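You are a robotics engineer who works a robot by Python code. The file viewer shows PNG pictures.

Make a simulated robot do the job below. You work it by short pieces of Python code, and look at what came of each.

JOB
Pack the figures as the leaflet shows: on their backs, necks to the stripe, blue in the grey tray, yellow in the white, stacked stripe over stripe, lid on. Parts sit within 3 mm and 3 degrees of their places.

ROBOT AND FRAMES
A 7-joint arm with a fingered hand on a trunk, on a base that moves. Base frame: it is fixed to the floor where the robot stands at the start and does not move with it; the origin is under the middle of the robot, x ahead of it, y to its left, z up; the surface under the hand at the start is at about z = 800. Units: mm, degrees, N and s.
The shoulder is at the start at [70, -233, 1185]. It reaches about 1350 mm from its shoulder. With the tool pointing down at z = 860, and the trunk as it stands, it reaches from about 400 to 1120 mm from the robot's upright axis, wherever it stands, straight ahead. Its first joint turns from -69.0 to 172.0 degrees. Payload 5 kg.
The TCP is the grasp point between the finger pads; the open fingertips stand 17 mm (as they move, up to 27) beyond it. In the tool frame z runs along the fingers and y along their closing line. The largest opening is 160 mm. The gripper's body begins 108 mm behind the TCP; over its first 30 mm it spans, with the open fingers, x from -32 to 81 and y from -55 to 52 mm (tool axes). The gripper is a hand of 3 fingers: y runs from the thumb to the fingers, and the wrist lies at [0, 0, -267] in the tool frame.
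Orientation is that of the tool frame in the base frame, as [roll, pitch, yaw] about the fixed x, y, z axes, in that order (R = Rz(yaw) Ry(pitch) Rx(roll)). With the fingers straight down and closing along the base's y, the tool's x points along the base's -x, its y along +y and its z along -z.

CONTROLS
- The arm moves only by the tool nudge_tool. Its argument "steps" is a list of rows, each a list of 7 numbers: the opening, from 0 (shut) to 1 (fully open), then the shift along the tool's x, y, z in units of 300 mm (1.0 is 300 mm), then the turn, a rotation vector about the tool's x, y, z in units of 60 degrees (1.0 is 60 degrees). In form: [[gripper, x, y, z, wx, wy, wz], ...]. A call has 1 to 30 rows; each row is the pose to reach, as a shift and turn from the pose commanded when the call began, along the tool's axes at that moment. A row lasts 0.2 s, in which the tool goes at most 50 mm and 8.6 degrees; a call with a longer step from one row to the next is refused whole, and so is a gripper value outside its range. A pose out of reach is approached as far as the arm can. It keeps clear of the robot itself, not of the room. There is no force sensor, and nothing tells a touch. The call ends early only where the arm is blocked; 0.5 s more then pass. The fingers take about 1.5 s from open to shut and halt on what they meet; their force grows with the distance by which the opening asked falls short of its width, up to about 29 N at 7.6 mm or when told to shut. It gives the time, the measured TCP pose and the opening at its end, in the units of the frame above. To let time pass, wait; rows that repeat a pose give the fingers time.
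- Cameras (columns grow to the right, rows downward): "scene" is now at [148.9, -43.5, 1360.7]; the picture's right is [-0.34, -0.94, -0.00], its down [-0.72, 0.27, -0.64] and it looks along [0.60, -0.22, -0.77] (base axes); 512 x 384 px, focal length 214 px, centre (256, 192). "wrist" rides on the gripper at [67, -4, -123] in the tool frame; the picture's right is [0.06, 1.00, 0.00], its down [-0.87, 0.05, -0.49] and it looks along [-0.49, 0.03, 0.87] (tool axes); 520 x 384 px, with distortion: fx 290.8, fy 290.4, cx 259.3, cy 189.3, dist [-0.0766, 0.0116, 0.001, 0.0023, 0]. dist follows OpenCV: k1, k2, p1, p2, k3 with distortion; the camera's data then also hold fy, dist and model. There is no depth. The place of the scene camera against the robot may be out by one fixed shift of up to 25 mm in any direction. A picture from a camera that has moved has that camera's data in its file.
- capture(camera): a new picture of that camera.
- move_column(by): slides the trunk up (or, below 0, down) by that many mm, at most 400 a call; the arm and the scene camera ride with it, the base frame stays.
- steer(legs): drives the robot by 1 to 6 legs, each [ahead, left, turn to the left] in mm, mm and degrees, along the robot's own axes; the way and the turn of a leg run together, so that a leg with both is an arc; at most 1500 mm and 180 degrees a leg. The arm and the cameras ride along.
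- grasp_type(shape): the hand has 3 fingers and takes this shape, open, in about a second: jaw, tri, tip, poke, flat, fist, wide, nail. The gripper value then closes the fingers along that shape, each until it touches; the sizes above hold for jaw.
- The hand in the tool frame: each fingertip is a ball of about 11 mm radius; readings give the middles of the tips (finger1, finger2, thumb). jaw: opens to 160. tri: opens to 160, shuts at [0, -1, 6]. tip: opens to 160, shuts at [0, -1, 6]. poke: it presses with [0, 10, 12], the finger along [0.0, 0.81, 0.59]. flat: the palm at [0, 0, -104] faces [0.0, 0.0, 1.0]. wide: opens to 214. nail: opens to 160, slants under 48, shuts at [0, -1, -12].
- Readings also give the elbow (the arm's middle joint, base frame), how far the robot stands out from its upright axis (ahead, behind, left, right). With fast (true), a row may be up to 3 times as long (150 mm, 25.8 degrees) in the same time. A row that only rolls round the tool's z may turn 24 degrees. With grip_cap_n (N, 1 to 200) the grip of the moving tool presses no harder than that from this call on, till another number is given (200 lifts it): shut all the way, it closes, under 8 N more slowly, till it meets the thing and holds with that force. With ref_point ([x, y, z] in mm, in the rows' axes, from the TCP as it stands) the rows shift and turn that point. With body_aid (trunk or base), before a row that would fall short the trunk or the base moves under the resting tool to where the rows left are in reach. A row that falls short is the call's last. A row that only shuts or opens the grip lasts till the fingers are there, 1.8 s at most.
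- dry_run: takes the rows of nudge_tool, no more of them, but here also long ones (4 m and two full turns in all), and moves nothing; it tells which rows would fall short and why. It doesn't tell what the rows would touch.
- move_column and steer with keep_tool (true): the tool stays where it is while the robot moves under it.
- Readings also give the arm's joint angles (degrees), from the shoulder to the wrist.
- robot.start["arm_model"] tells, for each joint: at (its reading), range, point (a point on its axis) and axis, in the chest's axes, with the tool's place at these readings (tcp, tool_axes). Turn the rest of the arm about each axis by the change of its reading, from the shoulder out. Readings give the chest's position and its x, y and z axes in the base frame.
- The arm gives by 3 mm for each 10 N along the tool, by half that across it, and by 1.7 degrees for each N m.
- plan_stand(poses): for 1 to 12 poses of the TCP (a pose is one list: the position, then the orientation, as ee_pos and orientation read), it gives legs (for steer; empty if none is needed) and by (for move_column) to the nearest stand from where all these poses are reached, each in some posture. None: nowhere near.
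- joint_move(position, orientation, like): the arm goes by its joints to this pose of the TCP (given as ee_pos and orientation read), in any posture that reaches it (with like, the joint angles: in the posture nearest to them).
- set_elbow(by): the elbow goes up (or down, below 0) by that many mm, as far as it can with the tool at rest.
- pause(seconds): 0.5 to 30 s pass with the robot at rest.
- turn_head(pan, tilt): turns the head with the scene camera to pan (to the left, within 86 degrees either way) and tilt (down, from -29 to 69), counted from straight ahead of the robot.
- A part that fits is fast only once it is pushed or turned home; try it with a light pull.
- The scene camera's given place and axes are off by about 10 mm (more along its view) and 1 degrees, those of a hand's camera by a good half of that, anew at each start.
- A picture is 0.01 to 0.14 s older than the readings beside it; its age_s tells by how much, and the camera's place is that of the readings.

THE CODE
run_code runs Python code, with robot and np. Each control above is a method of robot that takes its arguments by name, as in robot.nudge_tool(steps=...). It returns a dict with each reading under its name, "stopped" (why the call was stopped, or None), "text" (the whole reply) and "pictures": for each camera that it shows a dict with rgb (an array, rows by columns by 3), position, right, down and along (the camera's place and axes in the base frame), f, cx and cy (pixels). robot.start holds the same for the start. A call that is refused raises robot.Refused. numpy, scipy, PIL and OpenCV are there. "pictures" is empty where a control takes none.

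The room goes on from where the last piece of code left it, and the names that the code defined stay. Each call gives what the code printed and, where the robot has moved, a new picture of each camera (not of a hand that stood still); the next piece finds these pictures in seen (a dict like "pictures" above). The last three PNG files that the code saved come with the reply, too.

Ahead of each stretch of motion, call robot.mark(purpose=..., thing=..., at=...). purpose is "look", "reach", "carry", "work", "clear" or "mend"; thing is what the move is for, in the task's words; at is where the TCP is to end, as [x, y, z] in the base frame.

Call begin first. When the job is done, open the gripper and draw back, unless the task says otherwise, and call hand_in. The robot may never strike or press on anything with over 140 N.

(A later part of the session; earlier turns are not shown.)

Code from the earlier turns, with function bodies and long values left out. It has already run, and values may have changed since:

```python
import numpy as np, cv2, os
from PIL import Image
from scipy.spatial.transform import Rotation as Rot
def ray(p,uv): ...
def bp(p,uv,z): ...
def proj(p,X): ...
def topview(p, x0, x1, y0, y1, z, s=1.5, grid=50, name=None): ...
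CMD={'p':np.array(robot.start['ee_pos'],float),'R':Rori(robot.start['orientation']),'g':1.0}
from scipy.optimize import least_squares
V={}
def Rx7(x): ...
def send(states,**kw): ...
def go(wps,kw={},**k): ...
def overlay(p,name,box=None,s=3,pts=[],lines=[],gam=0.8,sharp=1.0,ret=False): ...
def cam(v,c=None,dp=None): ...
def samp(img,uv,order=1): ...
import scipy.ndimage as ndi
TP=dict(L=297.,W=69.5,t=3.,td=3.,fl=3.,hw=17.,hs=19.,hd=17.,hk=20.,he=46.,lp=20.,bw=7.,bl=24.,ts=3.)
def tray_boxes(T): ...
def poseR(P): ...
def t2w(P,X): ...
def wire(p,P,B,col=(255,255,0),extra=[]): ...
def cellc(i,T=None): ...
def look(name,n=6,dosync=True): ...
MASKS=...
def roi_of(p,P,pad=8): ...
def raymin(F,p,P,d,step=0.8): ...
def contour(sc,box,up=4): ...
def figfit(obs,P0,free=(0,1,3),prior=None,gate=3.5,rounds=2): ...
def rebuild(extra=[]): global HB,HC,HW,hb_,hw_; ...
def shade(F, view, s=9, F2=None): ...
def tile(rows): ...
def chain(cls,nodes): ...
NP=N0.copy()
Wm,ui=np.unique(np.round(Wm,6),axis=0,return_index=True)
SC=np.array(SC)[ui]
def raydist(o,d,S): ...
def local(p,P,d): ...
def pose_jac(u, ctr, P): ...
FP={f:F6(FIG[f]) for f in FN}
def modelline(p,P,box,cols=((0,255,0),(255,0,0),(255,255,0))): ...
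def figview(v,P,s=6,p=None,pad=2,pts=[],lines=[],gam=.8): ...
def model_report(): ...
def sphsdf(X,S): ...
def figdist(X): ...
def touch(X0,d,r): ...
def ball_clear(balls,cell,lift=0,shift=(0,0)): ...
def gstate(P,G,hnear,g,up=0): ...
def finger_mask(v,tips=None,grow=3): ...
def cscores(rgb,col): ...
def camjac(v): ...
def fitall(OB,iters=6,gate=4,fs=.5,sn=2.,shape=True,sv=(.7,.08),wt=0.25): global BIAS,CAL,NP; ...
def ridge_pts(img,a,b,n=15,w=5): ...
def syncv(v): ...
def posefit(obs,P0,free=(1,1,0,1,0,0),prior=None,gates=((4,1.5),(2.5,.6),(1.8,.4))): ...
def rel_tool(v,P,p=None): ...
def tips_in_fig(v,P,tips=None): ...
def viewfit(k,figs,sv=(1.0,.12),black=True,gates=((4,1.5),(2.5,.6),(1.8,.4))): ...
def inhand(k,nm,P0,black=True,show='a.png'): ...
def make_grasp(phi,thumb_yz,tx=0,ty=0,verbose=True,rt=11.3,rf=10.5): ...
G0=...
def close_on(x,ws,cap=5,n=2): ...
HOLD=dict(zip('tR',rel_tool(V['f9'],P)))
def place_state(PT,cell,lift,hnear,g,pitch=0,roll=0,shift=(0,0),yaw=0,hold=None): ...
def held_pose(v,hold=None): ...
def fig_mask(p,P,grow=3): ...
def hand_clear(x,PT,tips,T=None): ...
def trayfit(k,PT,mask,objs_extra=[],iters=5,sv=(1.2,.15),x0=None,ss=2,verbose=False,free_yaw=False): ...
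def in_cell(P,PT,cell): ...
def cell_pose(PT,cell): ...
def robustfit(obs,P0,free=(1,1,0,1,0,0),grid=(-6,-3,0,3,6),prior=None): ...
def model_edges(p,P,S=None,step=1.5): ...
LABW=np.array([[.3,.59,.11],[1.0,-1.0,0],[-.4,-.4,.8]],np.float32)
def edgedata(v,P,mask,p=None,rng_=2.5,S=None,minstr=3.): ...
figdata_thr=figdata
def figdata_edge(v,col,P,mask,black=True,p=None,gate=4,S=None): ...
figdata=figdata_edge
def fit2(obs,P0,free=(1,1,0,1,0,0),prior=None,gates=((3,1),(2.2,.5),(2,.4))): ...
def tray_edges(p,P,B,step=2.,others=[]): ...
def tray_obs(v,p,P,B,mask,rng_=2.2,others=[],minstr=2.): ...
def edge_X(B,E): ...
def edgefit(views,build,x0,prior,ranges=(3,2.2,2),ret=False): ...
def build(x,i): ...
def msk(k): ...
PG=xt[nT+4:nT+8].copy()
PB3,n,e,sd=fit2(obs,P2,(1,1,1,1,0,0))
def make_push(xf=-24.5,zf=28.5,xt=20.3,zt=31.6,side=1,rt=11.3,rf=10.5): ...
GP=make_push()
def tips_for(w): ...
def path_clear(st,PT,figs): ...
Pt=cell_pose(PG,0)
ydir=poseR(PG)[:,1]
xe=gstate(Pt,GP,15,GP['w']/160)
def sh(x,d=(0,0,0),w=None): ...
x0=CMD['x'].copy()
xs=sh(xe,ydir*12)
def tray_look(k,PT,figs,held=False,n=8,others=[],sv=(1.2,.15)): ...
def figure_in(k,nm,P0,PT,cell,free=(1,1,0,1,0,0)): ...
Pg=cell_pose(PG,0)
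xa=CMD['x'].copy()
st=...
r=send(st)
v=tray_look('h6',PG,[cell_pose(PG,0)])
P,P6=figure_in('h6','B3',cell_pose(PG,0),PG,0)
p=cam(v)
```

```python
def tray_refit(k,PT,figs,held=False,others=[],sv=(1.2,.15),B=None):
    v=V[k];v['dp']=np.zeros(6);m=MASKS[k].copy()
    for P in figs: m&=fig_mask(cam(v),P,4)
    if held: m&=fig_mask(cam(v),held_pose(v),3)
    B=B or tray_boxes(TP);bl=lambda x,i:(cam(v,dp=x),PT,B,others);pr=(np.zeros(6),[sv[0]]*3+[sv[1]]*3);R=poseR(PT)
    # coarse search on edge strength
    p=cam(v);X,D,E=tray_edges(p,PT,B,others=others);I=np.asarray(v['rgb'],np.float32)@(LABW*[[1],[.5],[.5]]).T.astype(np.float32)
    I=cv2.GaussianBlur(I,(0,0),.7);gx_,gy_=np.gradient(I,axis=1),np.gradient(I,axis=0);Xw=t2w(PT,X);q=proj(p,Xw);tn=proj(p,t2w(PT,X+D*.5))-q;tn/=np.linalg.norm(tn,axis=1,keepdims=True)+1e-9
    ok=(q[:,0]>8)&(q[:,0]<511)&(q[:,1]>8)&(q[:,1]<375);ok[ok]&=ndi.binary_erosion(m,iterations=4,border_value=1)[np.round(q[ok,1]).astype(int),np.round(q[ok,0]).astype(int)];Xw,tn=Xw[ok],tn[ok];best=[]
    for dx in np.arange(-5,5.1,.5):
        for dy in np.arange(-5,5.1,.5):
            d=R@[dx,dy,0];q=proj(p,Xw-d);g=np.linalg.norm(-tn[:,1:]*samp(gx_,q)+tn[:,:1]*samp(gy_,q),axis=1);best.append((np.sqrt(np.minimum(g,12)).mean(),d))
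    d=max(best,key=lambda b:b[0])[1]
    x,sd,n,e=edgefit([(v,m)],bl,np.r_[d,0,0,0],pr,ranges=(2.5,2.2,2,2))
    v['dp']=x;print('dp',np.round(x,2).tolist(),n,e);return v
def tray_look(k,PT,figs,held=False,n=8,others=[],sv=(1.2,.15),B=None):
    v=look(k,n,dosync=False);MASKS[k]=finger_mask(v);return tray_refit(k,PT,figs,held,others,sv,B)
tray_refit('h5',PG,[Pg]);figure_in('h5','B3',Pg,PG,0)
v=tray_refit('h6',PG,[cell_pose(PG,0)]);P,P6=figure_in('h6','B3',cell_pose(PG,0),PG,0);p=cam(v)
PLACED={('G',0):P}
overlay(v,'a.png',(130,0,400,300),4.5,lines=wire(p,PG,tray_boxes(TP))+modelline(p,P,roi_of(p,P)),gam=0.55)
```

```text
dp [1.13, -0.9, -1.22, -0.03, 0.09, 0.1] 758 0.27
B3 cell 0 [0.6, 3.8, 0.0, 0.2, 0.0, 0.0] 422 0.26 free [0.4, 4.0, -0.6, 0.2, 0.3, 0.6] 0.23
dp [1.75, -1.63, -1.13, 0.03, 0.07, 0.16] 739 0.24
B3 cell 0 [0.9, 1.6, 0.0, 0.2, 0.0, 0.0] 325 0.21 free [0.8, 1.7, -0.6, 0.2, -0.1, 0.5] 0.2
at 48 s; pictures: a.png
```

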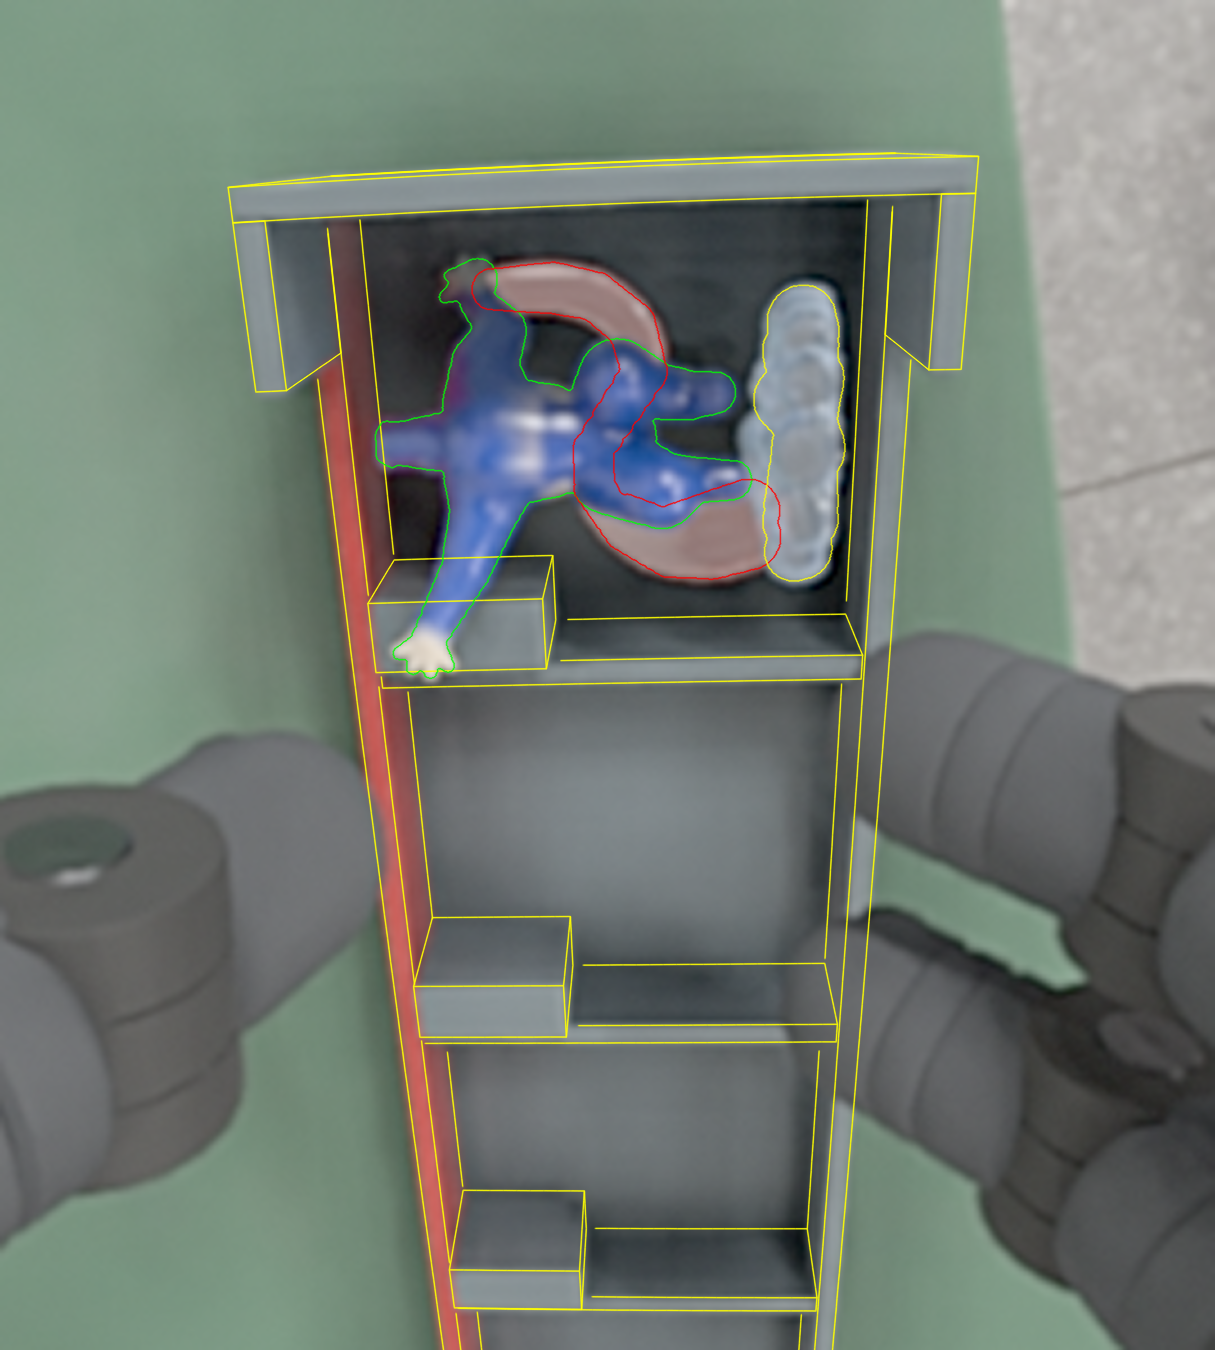

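```python
PLACED={('G',0):P}
C={k:cam(v) for k,v in V.items()}
im=topview(C['f1'],230,700,-640,-170,817,2.4,name=None)
# rim corners read at z=817
cs=[bp(C['f0'],uv,817) for uv in [(144.5,154),(352,226.5),(251,366),(107,339)]];print(np.round(cs,1))
RIM=np.array(cs)[:,:2]
for a,b in zip(RIM,np.roll(RIM,1,0)):
    f=lambda q:(int((-170-q[1])*2.4),int((700-q[0])*2.4));cv2.line(im,f(a),f(b),(255,0,0),1)
Image.fromarray(im).save('a.png')
def rim_clear(X):
    out=[]
    for x in np.atleast_2d(X):
        d=[]
        for a,b in zip(RIM,np.roll(RIM,1,0)):
            t=np.clip((x[:2]-a)@(b-a)/((b-a)@(b-a)),0,1);d.append(np.linalg.norm(x[:2]-a-t*(b-a)))
        out.append(np.hypot(max(min(d)-4,0),max(x[2]-818.5,0))-11.5)
    return np.round(out,1)
LOOSE=['B1','B2','B4','B5','Y1','Y2','Y3','Y4','Y5']
def pick_check(f,G,w):
    x=gstate(FP[f],G,0,w/160);X=x[:3]+tips_for(w)@Rx7(x).T;hub=x[:3]+(tips_for(w)+[[0,15,-22],[0,15,-22],[0,-11,-24]])@Rx7(x).T
    nb=np.min([figdist((np.vstack([X,(X+hub)/2])-FP[o][:3])@poseR(FP[o]))[0]-11.5 for o in LOOSE if o!=f],0)
    return 'h %.0f'%(x[3]),'rim',rim_clear(X).tolist(),'nb',np.round(np.minimum(nb[:3],nb[3:]),1).tolist()
G4=make_grasp(101.5,(0.3,23),tx=-3.6)
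GM=make_grasp(89,(0.1,23),tx=-2.8)
for f in LOOSE: print(f,'far',*pick_check(f,G4,66),'| mid',*pick_check(f,GM,66),'| near',*pick_check(f,G0,58))
```

```text
[[ 502.8 -178.7  817. ]
 [ 665.9 -376.1  817. ]
 [ 406.1 -585.5  817. ]
 [ 228.2 -406.8  817. ]]
phi 101.5 w 51.8 gaps [inf  0.] balls [[-32.9, -29.0, 26.4], [-38.8, 0.3, 26.4], [36.2, 0.3, 23.0]] nt [ 0.97 -0.05  0.24] nf [None, [-1.0, -0.0, 0.0]]
phi 89 w 52.4 gaps [1. 0.] balls [[-38.3, -13.6, 25.4], [-37.7, 16.4, 25.4], [36.2, 0.1, 23.0]] nt [ 0.97 -0.07  0.24] nf [[-0.84, -0.45, 0.29], [-0.95, 0.26, 0.16]]
B1 far h 141 rim [78.9, 105.6, 16.7] nb [32.4, 17.4, 48.5] | mid h 128 rim [95.7, 98.4, 16.9] nb [20.6, 18.0, 46.7] | near h 119 rim [103.6, 74.2, 23.5] nb [16.4, 20.8, 39.7]
B2 far h 148 rim [73.5, 101.6, 107.1] nb [20.8, 18.9, 12.1] | mid h 136 rim [89.4, 103.4, 108.9] nb [26.1, 12.6, 12.0] | near h 126 rim [108.7, 78.8, 98.5] nb [11.5, 14.0, 20.9]
B4 far h 42 rim [-1.1, -1.1, 71.6] nb [27.3, 53.4, 22.7] | mid h 29 rim [-2.2, -2.2, 71.1] nb [43.7, 37.5, 20.4] | near h 20 rim [-4.3, -1.1, 66.2] nb [41.5, 16.5, 22.9]
B5 far h -7 rim [61.5, 83.3, 13.7] nb [20.3, 21.5, 65.8] | mid h -20 rim [73.1, 98.7, 13.2] nb [17.3, 15.9, 64.2] | near h -29 rim [93.8, 100.4, 24.0] nb [17.8, 4.4, 70.0]
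Y1 far h 35 rim [73.6, 44.0, -5.5] nb [9.9, 14.2, 54.0] | mid h 23 rim [55.9, 27.6, -5.3] nb [9.0, 22.9, 52.2] | near h 13 rim [32.1, 6.1, -5.1] nb [18.2, 42.5, 61.8]
Y2 far h 68 rim [56.3, 70.7, -5.5] nb [25.6, 13.4, 60.7] | mid h 55 rim [66.1, 74.6, -5.3] nb [13.1, 9.9, 62.4] | near h 46 rim [73.4, 77.0, -2.6] nb [8.2, 16.3, 50.6]
Y3 far h 53 rim [-0.7, -1.1, 40.7] nb [16.7, 45.4, -0.7] | mid h 41 rim [-2.2, -2.2, 42.5] nb [33.7, 61.3, -0.4] | near h 31 rim [-4.3, -4.3, 31.4] nb [56.2, 83.2, 8.2]
Y4 far h -22 rim [-1.1, 13.5, 39.8] nb [28.7, 10.0, 4.3] | mid h -35 rim [2.9, 29.5, 38.1] nb [13.4, 6.0, 5.3] | near h -44 rim [23.8, 53.3, 46.8] nb [5.8, 9.6, 11.8]
Y5 far h -15 rim [-1.1, 7.9, 0.6] nb [37.7, 16.0, 56.9] | mid h -28 rim [-0.9, 22.8, 0.3] nb [21.0, 7.3, 58.6] | near h -37 rim [17.2, 46.0, 9.4] nb [8.2, 3.7, 46.8]
at 48 s; pictures: a.png
```

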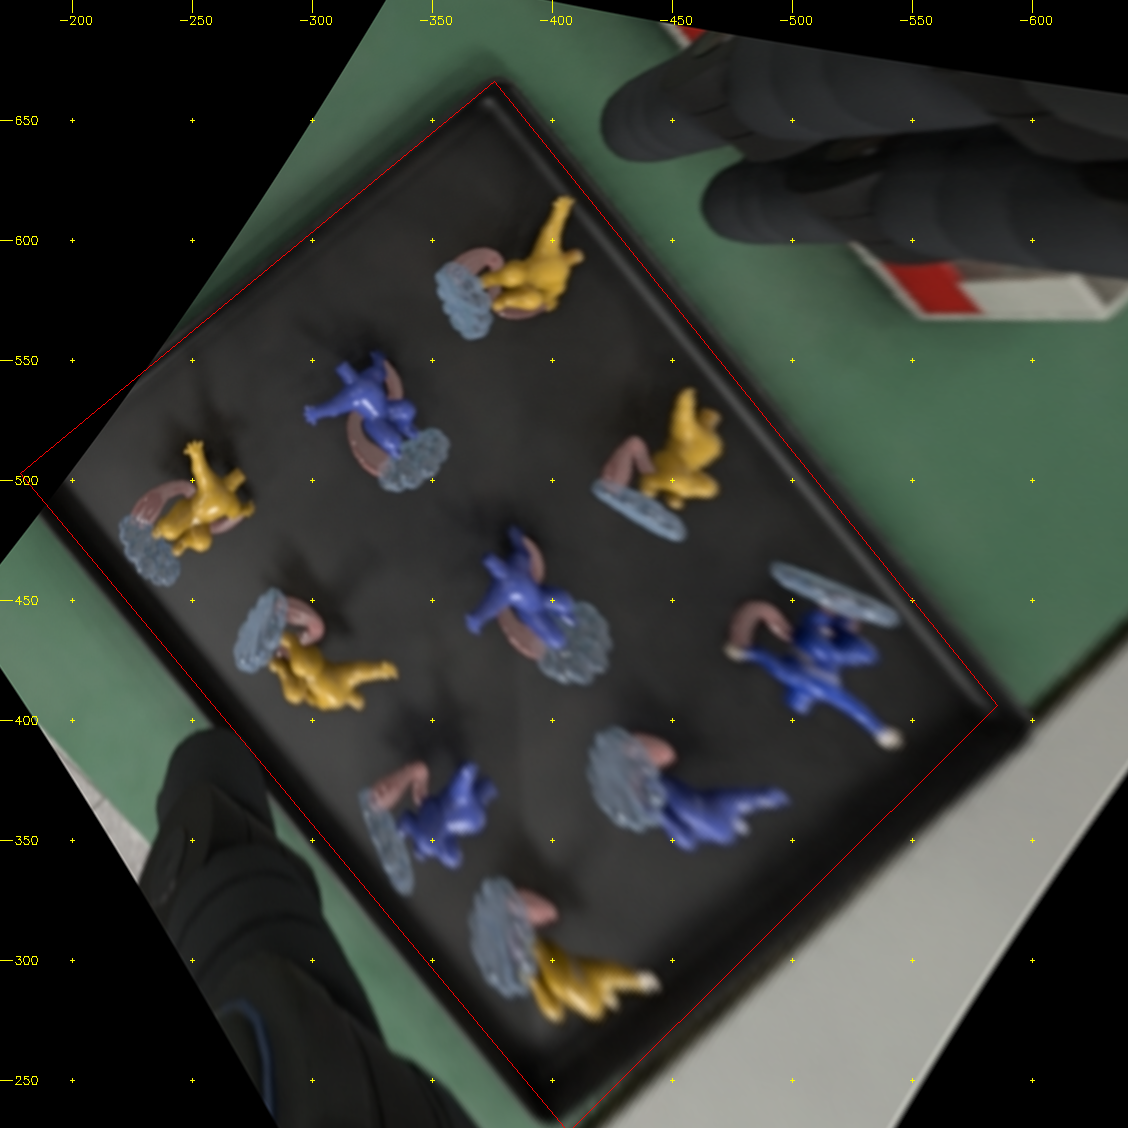

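```python
def hover_pick(f,G,w,hnear,via,up=32,name=None,others=None):
    x=gstate(FP[f],G,hnear,w/160,up);col='blue' if f[0]=='B' else 'yellow'
    robot.mark(purpose='reach',thing=col+' figure',at=[float(q) for q in x[:3]-[0,0,up]])
    x0=CMD['x'].copy();wps=[]
    for fr,z in via:
        a=x0+(x-x0)*fr;a[2]=z;a[6]=x[6] if fr>.3 else a[6];wps.append(a)
    r=go(wps+[x],blend=70,acc=11)
    if r is None: return
    return black_look(name,f,others)
def black_look(k,f,others=None,held=False):
    v=look(k,8,dosync=False);MASKS[k]=finger_mask(v);v['dp']=np.zeros(6);p=cam(v);m=MASKS[k].copy()
    vis=[]
    for o in LOOSE:
        if held and o==f: continue
        uv=proj(p,t2w(FP[o],[0,3,15]))
        if 20<uv[0]<500 and 10<uv[1]<360 and m[int(uv[1]),int(uv[0])] and np.linalg.norm(FP[o][:3]-p['position'])<290: vis.append(o)
    global figdata
    if held: MASKS[k+'_o']=m&fig_mask(p,held_pose(v),3)
    if vis:
        figdata=figdata_thr;viewfit(k,vis,gates=((5,2),(3,.8)));d0=v['dp'].copy()
        figdata=figdata_edge;print('figs',vis,'dp',viewfit2(k,vis,d0))
    return v
def viewfit2(k,figs,d0,sv=(1.0,.12)):
    v=V[k];v['dp']=d0.copy();S=Wm@NP
    for gate,fs in ((2.5,.6),(2,.4)):
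        data=[(f,edgedata(v,FP[f],MASKS[k],rng_=gate)) for f in figs]
        for it in range(4):
            p=cam(v);CJ=camjac(v)[:,6:];pr=1/np.array([sv[0]]*3+[sv[1]]*3)**2;H=np.diag(pr);g=pr*v['dp']
            for f,Q in data:
                mm=np.linalg.norm(p['position']-FP[f][:3])/290;R=poseR(FP[f])
                for c_,q in enumerate(Q):
                    if not len(q): continue
                    d=ray(p,q);o,dd=local(p,FP[f],d);s,kk,u,tt=raydist(o,dd,S[SC==c_]);uw=u@R.T
                    J=-np.c_[uw,np.cross(tt[:,None]*d,uw)]@CJ;w=0.15/(1+(s/(fs*max(mm,.6)/.6))**2)/(mm*.5)**2
                    H+=J.T@(J*w[:,None]);g+=J.T@(w*s)
            v['dp']=v['dp']-np.linalg.solve(H,g)
    return np.round(v['dp'],2).tolist()
def target_now(k,f,G,show='a.png'):
    v=V[k];p=cam(v);P,n,e,b=fit2([(v,p,f,MASKS[k],True)],FP[f]);P6,_,e6,_=fit2([(v,p,f,MASKS[k],True)],P,(1,1,1,1,1,1))
    t,R=rel_tool(v,P);print(f,'moved',np.round(P-FP[f],1)[[0,1,3]].tolist(),n,e,'free',np.round(P6-P,1).tolist(),'tcp off',np.round(-t@R-G['tcp'],1).tolist(),'turn',np.round(Rot.from_matrix(R.T@G['R'].T).as_rotvec(degrees=True),1).tolist())
    if show: overlay(v,show,(110,50,430,290),4,lines=modelline(p,P,roi_of(p,P)),gam=0.65)
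    return P
syncv(V['h6'])
v=hover_pick('B1',G4,66,140,[(0.15,900),(0.7,895)],name='i0')
P=target_now('i0','B1',G4)
```

```text
t 51.7 cmd [ 5.3289e+02 -3.3228e+02  8.6421e+02  1.4076e+02 -3.6000e+00  0.0000e+00
  4.1000e-01] err [-3.49 -0.72  1.59 -0.46  0.    0.1 ] w 64.9 q [-2.7, 133.8, -65.8, 103.4, -20.0, 28.1, -133.9]
i0 settled [527.7, -331.95, 866.29, 140.5, -3.57, 0.02] err [-5.19, 0.33, 2.08, -0.26, 0.03, 0.02] tips [[15.6, 42.8, 6.1], [-15.0, 43.2, 5.5], [0.5, -44.6, 4.8]]
figs ['B1', 'Y2', 'Y3', 'Y4'] dp [-0.94, -1.65, -1.44, -0.08, -0.0, 0.14]
B1 moved [0.0, -0.0, 0.1] 302 0.18 free [-0.2, -0.0, -0.1, 0.2, 0.3, 0.5] tcp off [-5.6, 2.9, 32.6] turn [-0.1, 0.0, -0.2]
at 52 s; pictures: scene, wrist, a.png
```

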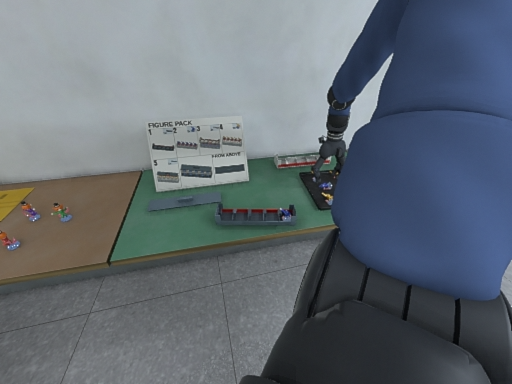

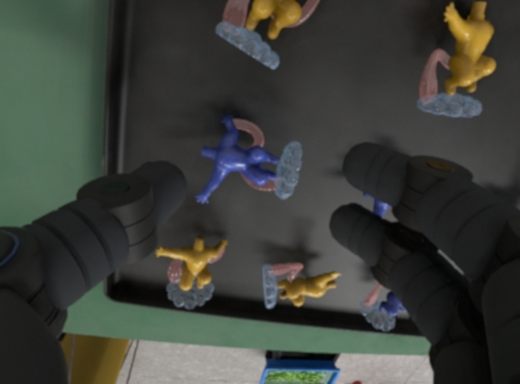

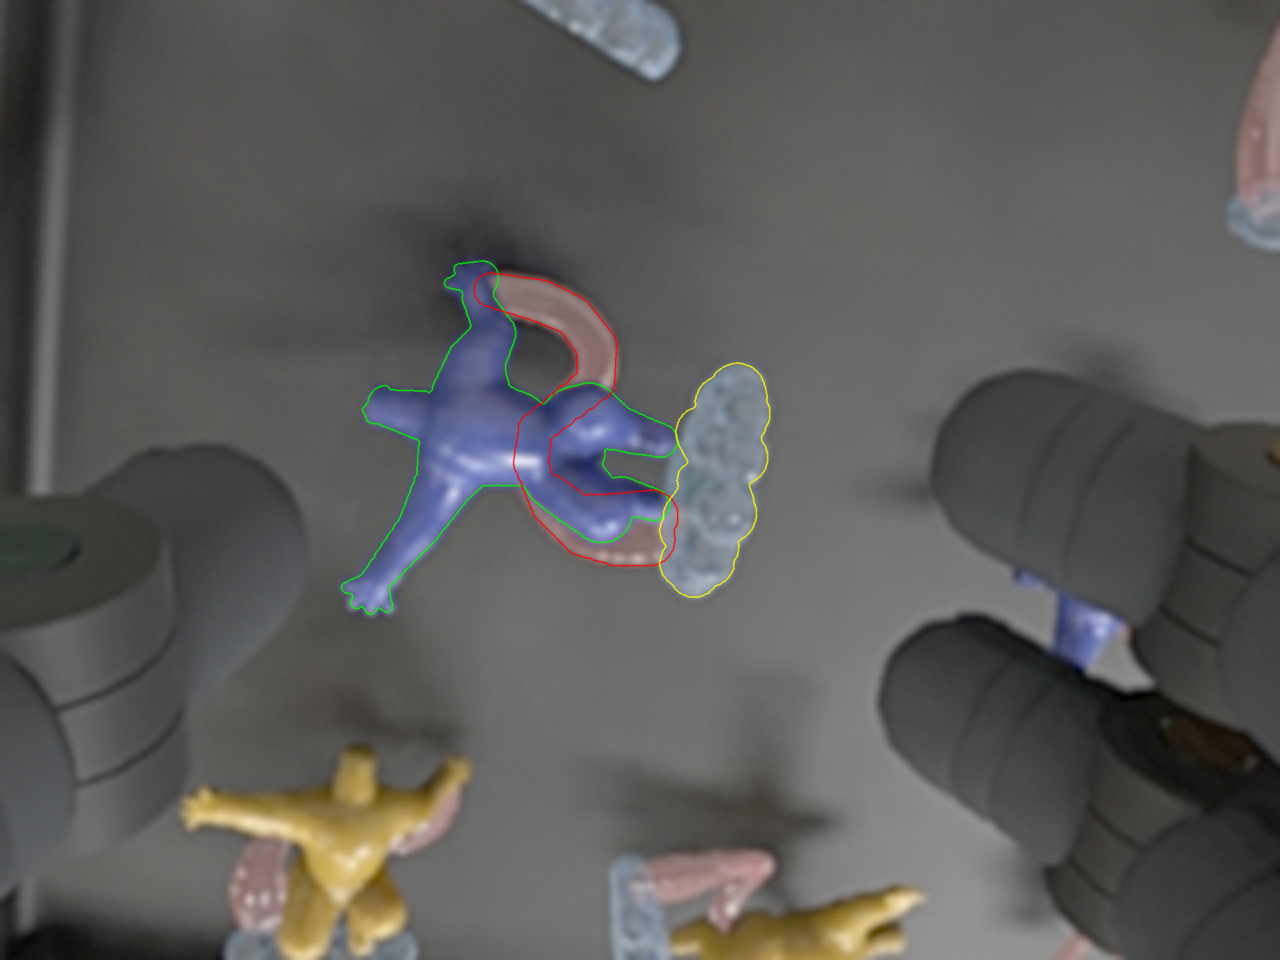

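```python
def descend(k,f,G,P,w,name):
    syncv(V[k]);x=gstate(P,G,CMD['x'][3],w/160);a=x.copy();a[2]+=16
    r=go([a,x],acc=5,blend=10)
    v=black_look(name,f);return target_now(name,f,G)
P=descend('i0','B1',G4,P,66,'i1')
```

```text
t 53.0 cmd [ 5.3294e+02 -3.3231e+02  8.3221e+02  1.4082e+02 -3.6000e+00 -0.0000e+00
  4.1000e-01] err [ 1.16  3.11 -0.31 -0.02 -0.1   0.  ] w 64.9 q [-4.1, 131.0, -64.7, 103.0, -19.9, 25.8, -133.7]
i1 settled [534.66, -329.45, 831.62, 140.93, -3.58, -0.09] err [1.72, 2.85, -0.59, 0.11, 0.02, -0.09] tips [[15.6, 42.8, 6.1], [-15.0, 43.2, 5.5], [0.5, -44.6, 4.8]]
figs ['B1', 'Y3', 'Y4'] dp [-1.33, -2.04, -0.28, -0.08, -0.07, 0.11]
B1 moved [0.0, -0.0, 0.0] 333 0.22 free [-0.2, 0.1, -0.1, 0.0, 0.5, 0.2] tcp off [0.8, 0.4, -0.9] turn [-0.0, -0.0, 0.3]
at 53 s; pictures: scene, wrist, a.png
```

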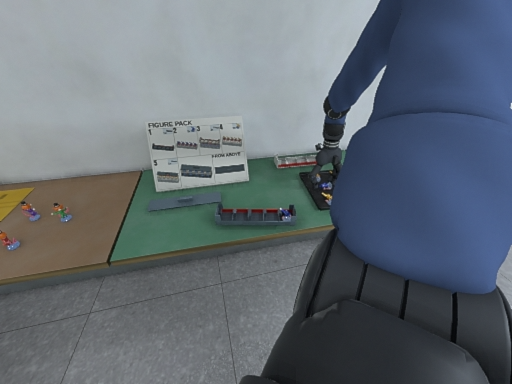

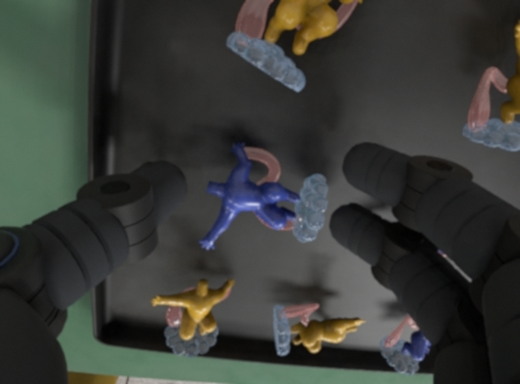

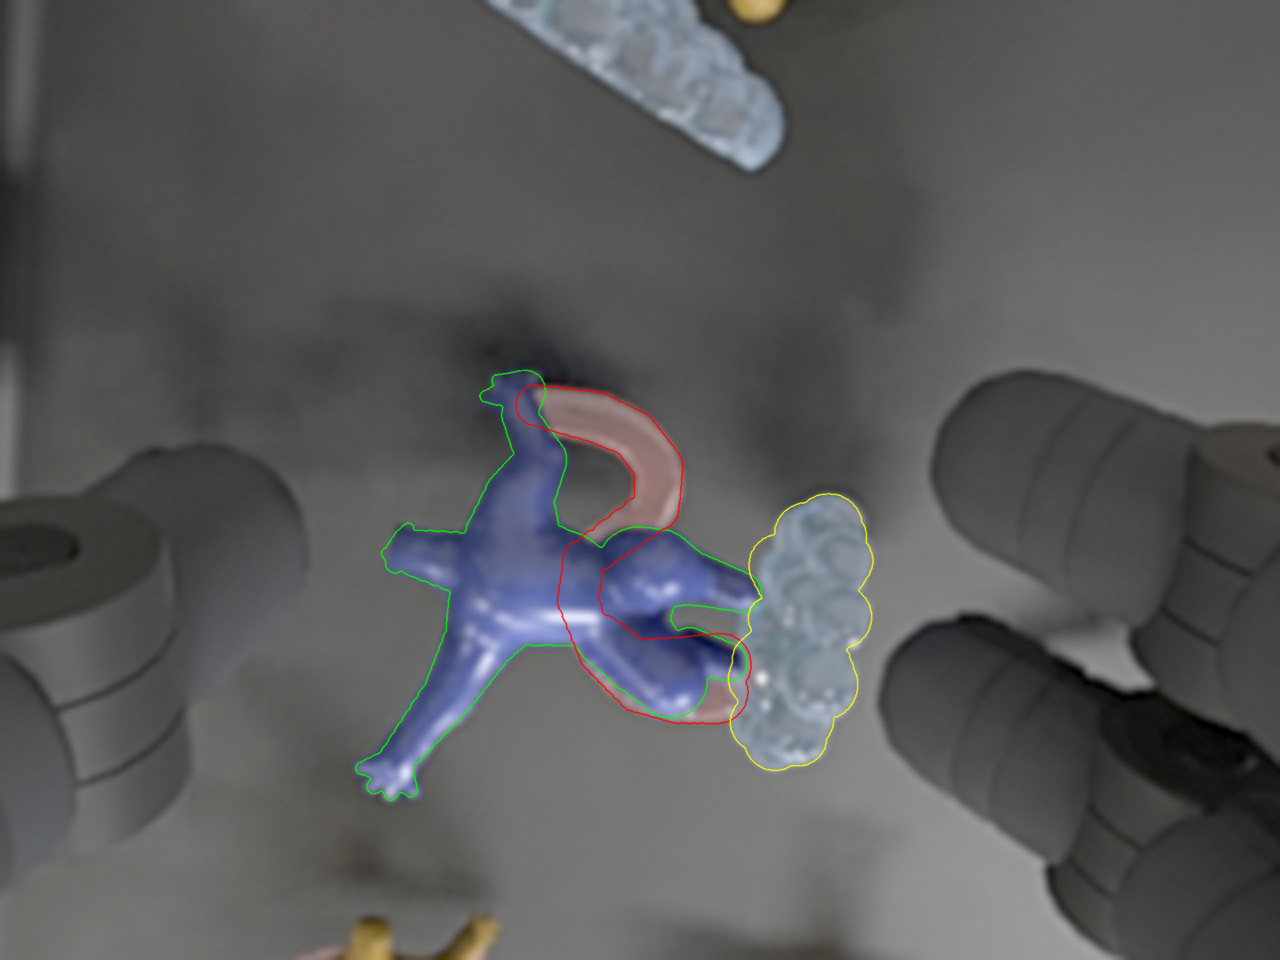

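```python
def held_fit(k,f,P0,show='a.png',prior_sd=(5,5,3,10,8,8)):
    v=V[k];p=cam(v);obs=[(v,p,f,MASKS[k],True)];best=[]
    for dyaw in (0,-4,4):
        for d in ((0,0,0),(1.5,0,0),(-1.5,0,0),(0,1.5,0),(0,-1.5,0)):
            Q=np.array(P0,float);Q[3]+=dyaw;Q[:3]+=poseR(Q)@d
            P,n,e,b=fit2(obs,Q,(1,1,1,1,1,1),prior=(np.array(P0),prior_sd),gates=((4,1.5),(3,.8),(2,.5)));best.append((n/(e+.2),P))
            if e<.27 and n>280: break
        if e<.27 and n>280: break
    P=max(best,key=lambda b:b[0])[1];P,n,e,b=fit2(obs,P,(1,1,1,1,1,1),prior=(np.array(P0),prior_sd))
    t,R=rel_tool(v,P);print('d',np.round(np.r_[(P[:3]-P0[:3])@poseR(P0),P[3:]-P0[3:]],1).tolist(),n,e,'tips in fig',np.round(tips_in_fig(v,P),1).tolist(),'t',np.round(t,1))
    HOLD.update(t=t,R=R,name=f)
    if show: overlay(v,show,(130,90,400,290),4.5,lines=modelline(p,P,roi_of(p,P)),gam=0.65)
    return P
def grip(k,f,G,P,name,cap=5,ws=None):
    syncv(V[k]);w0=CMD['x'][6]*160;x=gstate(P,G,CMD['x'][3],w0/160);w=G['w']
    ws=ws or [w0-3.5,(w0+w)/2-1,w+2,w-3,w-10,w-10]
    close_on(x,ws,cap)
    v=look(name,8,dosync=False);MASKS[name]=finger_mask(v);v['dp']=np.zeros(6)
    xx=CMD['x'];v['dp']=np.r_[xx[:3]-v['tp'],0,0,0]
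    return held_fit(name,f,P)
Ph=grip('i1','B1',G4,P,'i2')
```

```text
t 55.3 cmd [ 5.3292e+02 -3.3230e+02  8.3221e+02  1.4077e+02 -3.6000e+00  0.0000e+00
  2.6000e-01] err [ 1.58  3.4   1.29 -0.47 -0.1  -0.1 ] w 38.3 q [-4.0, 131.1, -64.7, 102.8, -20.1, 26.0, -133.3]
[[14.9, 29.8, 5.3], [-15.1, 31.1, 6.0], [-0.4, -28.5, 3.7]]
i2 settled [532.36, -331.0, 832.22, 140.45, -3.59, -0.0] err [-0.56, 1.3, 0.01, -0.32, 0.01, -0.0] tips [[14.9, 29.8, 5.3], [-15.1, 31.1, 6.0], [-0.4, -28.5, 3.7]]
d [-1.6, 1.2, -0.6, -1.1, -2.0, 14.3] 282 0.23 tips in fig [[-30.1, -30.0, 19.5], [-37.5, -0.9, 18.1], [22.3, -2.8, 31.8]] t [-8.4 -1.7 30.8]
at 55 s; pictures: scene, wrist, a.png
```

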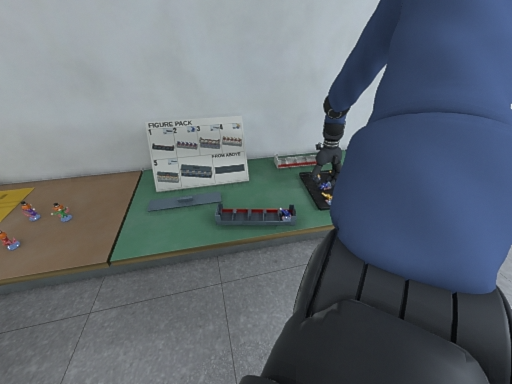

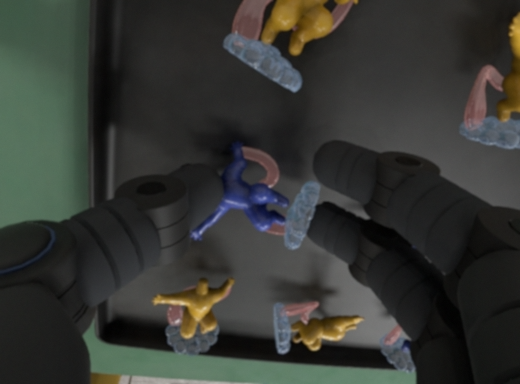

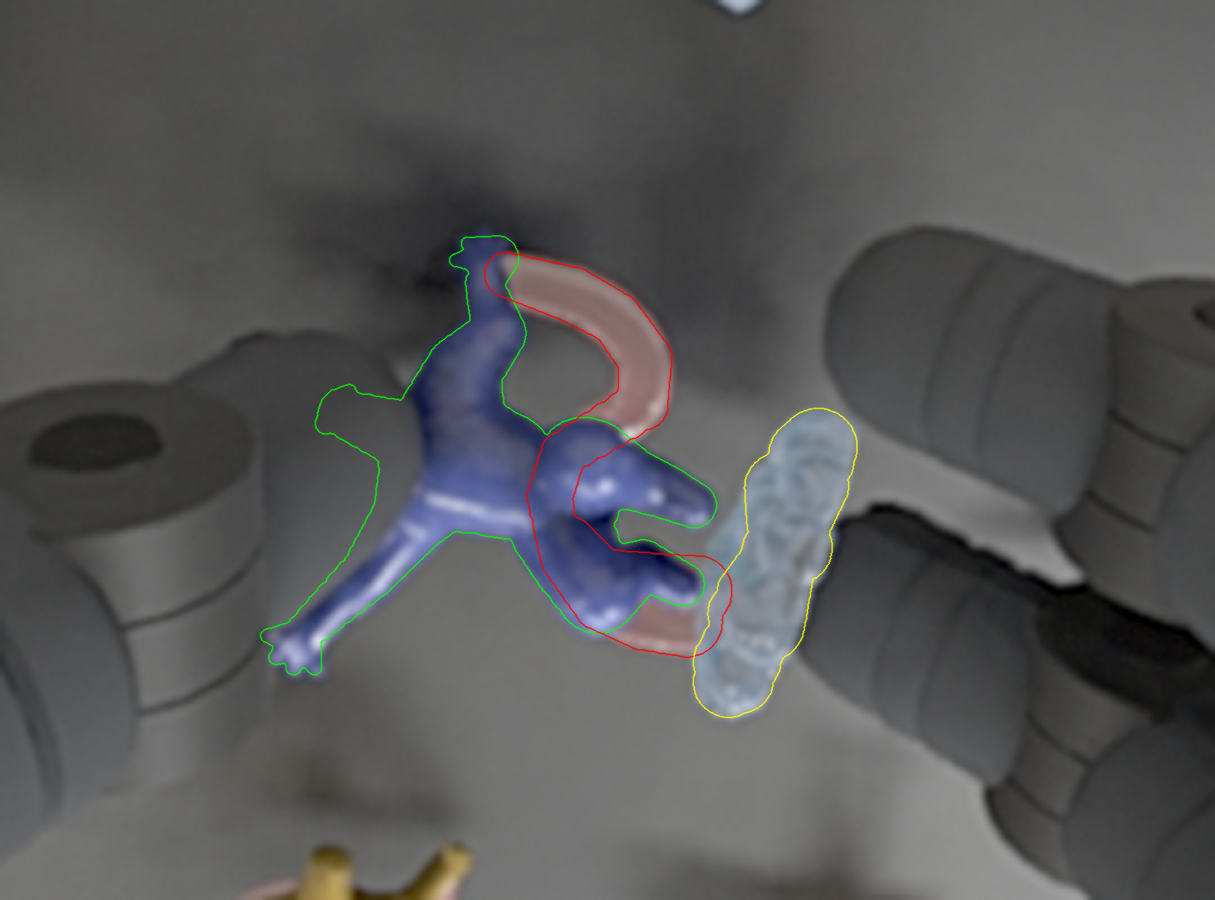

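```python
G4=make_grasp(101.5,(0.3,19.3),tx=-6.3)
def biased(G,b):
    H=dict(G);H['tcp']=G['tcp']+G['R'][:,1]*b;return H
G4b=biased(G4,1.3)
x=gstate(FP['B1'],G4b,CMD['x'][3],64/160);x0=CMD['x'].copy();st=[]
robot.mark(purpose='mend',thing='blue figure',at=[float(q) for q in x[:3]])
for f_,w in zip([0,0,0,0.1,0.5,0.9,1],[46,52,58,64,64,64,64]):
    s_=x0+(x-x0)*f_;s_[6]=w/160;st.append(s_)
r=send(st)
LOOSE.remove('B1');v=black_look('i3','B1');LOOSE.append('B1');print(v['dp'])
Ph=held_fit('i3','B1',FP['B1'])
```

```text
phi 101.5 w 52.7 gaps [inf  0.] balls [[-32.9, -29.2, 26.3], [-38.8, 0.2, 26.3], [36.9, 0.3, 19.3]] nt [ 0.98 -0.1   0.17] nf [None, [-1.0, -0.0, 0.0]]
t 57.9 cmd [ 5.3258e+02 -3.3290e+02  8.3043e+02  1.4076e+02 -6.3000e+00 -0.0000e+00
  4.0000e-01] err [ 2.82  1.9   2.07 -0.56  0.3   0.1 ] w 64.4 q [-5.4, 131.4, -63.5, 103.7, -21.2, 23.6, -132.6]
i3 settled [533.42, -330.19, 831.13, 140.41, -5.95, 0.16] err [0.84, 2.71, 0.71, -0.35, 0.35, 0.16] tips [[15.2, 41.8, 6.1], [-14.2, 42.3, 5.7], [-0.2, -43.9, 4.2]]
figs ['Y3', 'Y4'] dp [-0.32, -2.55, -0.42, -0.06, -0.0, 0.04]
[-3.18505543e-01 -2.54908893e+00 -4.16228395e-01 -5.62358891e-02
 -2.06652807e-03  4.36479673e-02]
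d [-1.0, 0.8, -0.1, -0.4, 0.3, 0.1] 330 0.21 tips in fig [[-37.1, -31.5, 27.3], [-43.5, -2.8, 27.4], [43.5, 0.7, 20.2]] t [-8.5 -3.4 28.6]
at 58 s; pictures: scene, wrist, a.png
```

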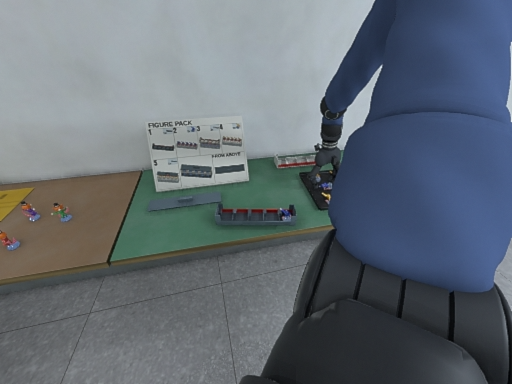

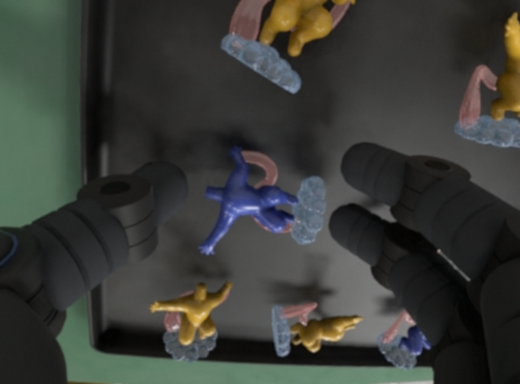

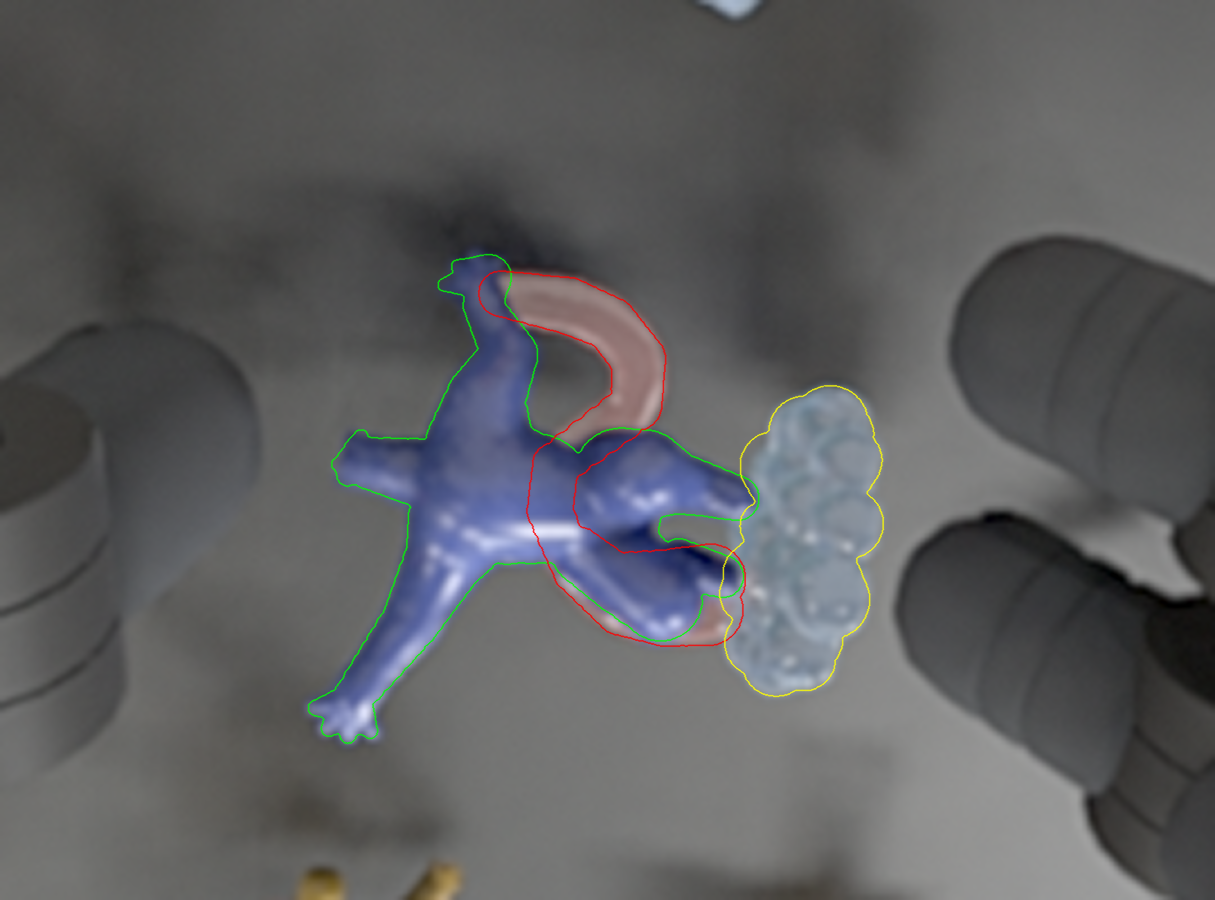

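```python
FP['B1']=np.r_[Ph[:2],802,Ph[3],0,0]
G4b=biased(G4,2.2);G4b['tcp']=G4b['tcp']+[0,0,-.3]
syncv(V['i3']);x=gstate(FP['B1'],G4b,CMD['x'][3],64/160);print(np.round(x-CMD['x'],1))
close_on(x,[64,64,60.7,57.5,54.3,51.1,47.9,44.7,44.7],5)
def after_grip(name,f,P):
    v=look(name,8,dosync=False);MASKS[name]=finger_mask(v);v['dp']=np.r_[CMD['x'][:3]-v['tp'],0,0,0]
    return held_fit(name,f,P)
Ph=after_grip('i4','B1',FP['B1'])
```

```text
[-2.4 -0.9 -0.5 -0.1 -0.3 -0.2  0. ]
t 60.2 cmd [ 5.3066e+02 -3.3366e+02  8.3022e+02  1.4037e+02 -6.3000e+00 -0.0000e+00
  2.8000e-01] err [ 2.54  0.96  0.68 -0.06 -0.3  -0.1 ] w 47.3 q [-5.8, 131.3, -63.4, 103.6, -21.5, 23.5, -132.7]
[[15.2, 30.7, 5.5], [-14.7, 35.2, 6.1], [0.0, -33.7, 3.5]]
i4 settled [532.8, -331.93, 830.7, 140.45, -6.43, -0.12] err [2.14, 1.74, 0.48, 0.08, -0.13, -0.12] tips [[15.2, 30.7, 5.5], [-14.7, 35.2, 6.1], [0.0, -33.7, 3.5]]
d [-3.1, 0.6, -0.1, -1.9, -0.5, 0.8] 279 0.2 tips in fig [[-24.9, -30.2, 25.7], [-36.3, -2.2, 25.7], [34.1, -0.4, 21.5]] t [-8.2 -2.9 28.2]
at 60 s; pictures: scene, wrist, a.png
```

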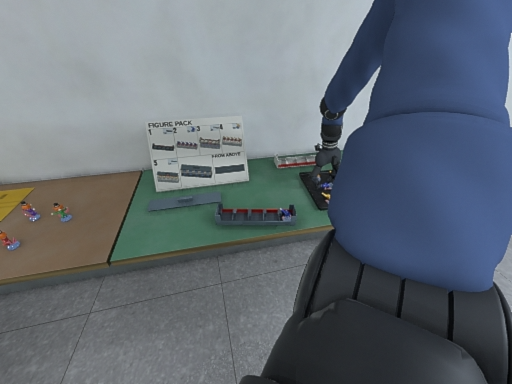

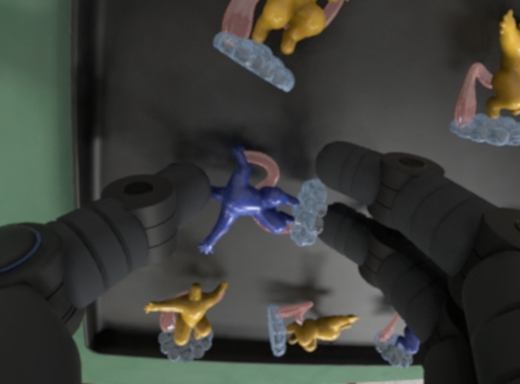

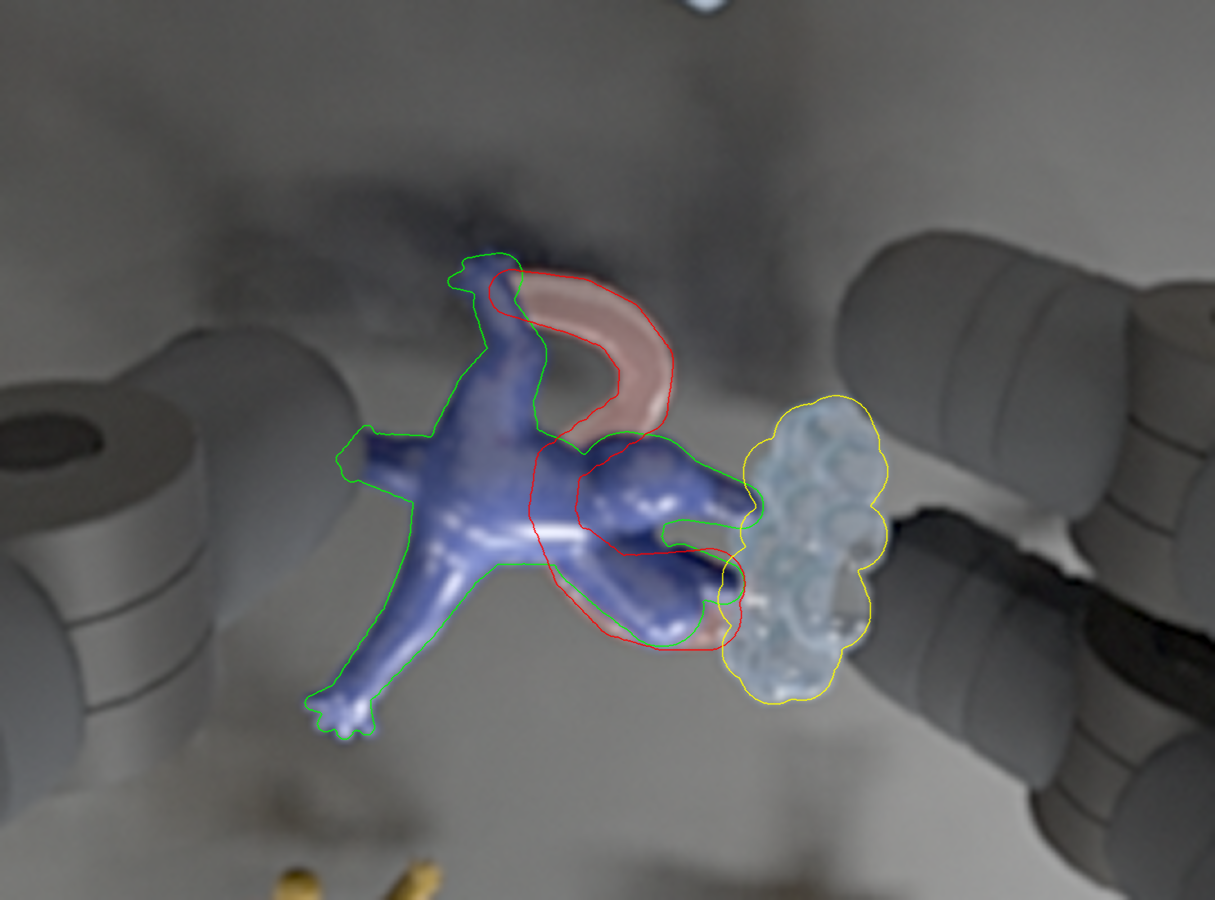

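```python
def lift_check(name,f,dz=18,w=None):
    x=CMD['x'].copy();x[2]+=dz
    if w: CMD['x'][6]=x[6]=w/160
    col='blue' if f[0]=='B' else 'yellow'
    r=go([x],acc=4);print(r['fingertips'])
    v=look(name,8,dosync=False);MASKS[name]=finger_mask(v);v['dp']=np.r_[CMD['x'][:3]-v['tp'],0,0,0]
    return held_fit(name,f,held_pose(v))
robot.mark(purpose='carry',thing='blue figure',at=[float(q) for q in t2w(PG,cellc(4))+[0,0,36]])
Ph=lift_check('i5','B1',18,39)
```

```text
t 61.3 cmd [ 5.3066e+02 -3.3366e+02  8.4822e+02  1.4037e+02 -6.3000e+00 -0.0000e+00
  2.4000e-01] err [ 1.54  1.66  1.08 -0.06 -0.3  -0.1 ] w 46.6 q [-5.2, 132.8, -63.7, 103.9, -21.6, 24.7, -132.8]
[[14.6, 30.2, 5.4], [-14.7, 35.2, 6.1], [0.0, -33.7, 3.5]]
i5 settled [530.99, -332.37, 848.07, 140.46, -6.41, -0.01] err [0.33, 1.3, -0.15, 0.09, -0.11, -0.01] tips [[14.6, 30.2, 5.4], [-14.7, 35.2, 6.1], [0.0, -33.7, 3.5]]
d [0.1, 0.0, 0.1, -0.2, 0.3, -0.2] 282 0.21 tips in fig [[-24.4, -29.5, 25.8], [-36.3, -2.2, 25.7], [34.1, -0.2, 21.3]] t [-8.2 -3.  28.1]
at 61 s; pictures: scene, wrist, a.png
```

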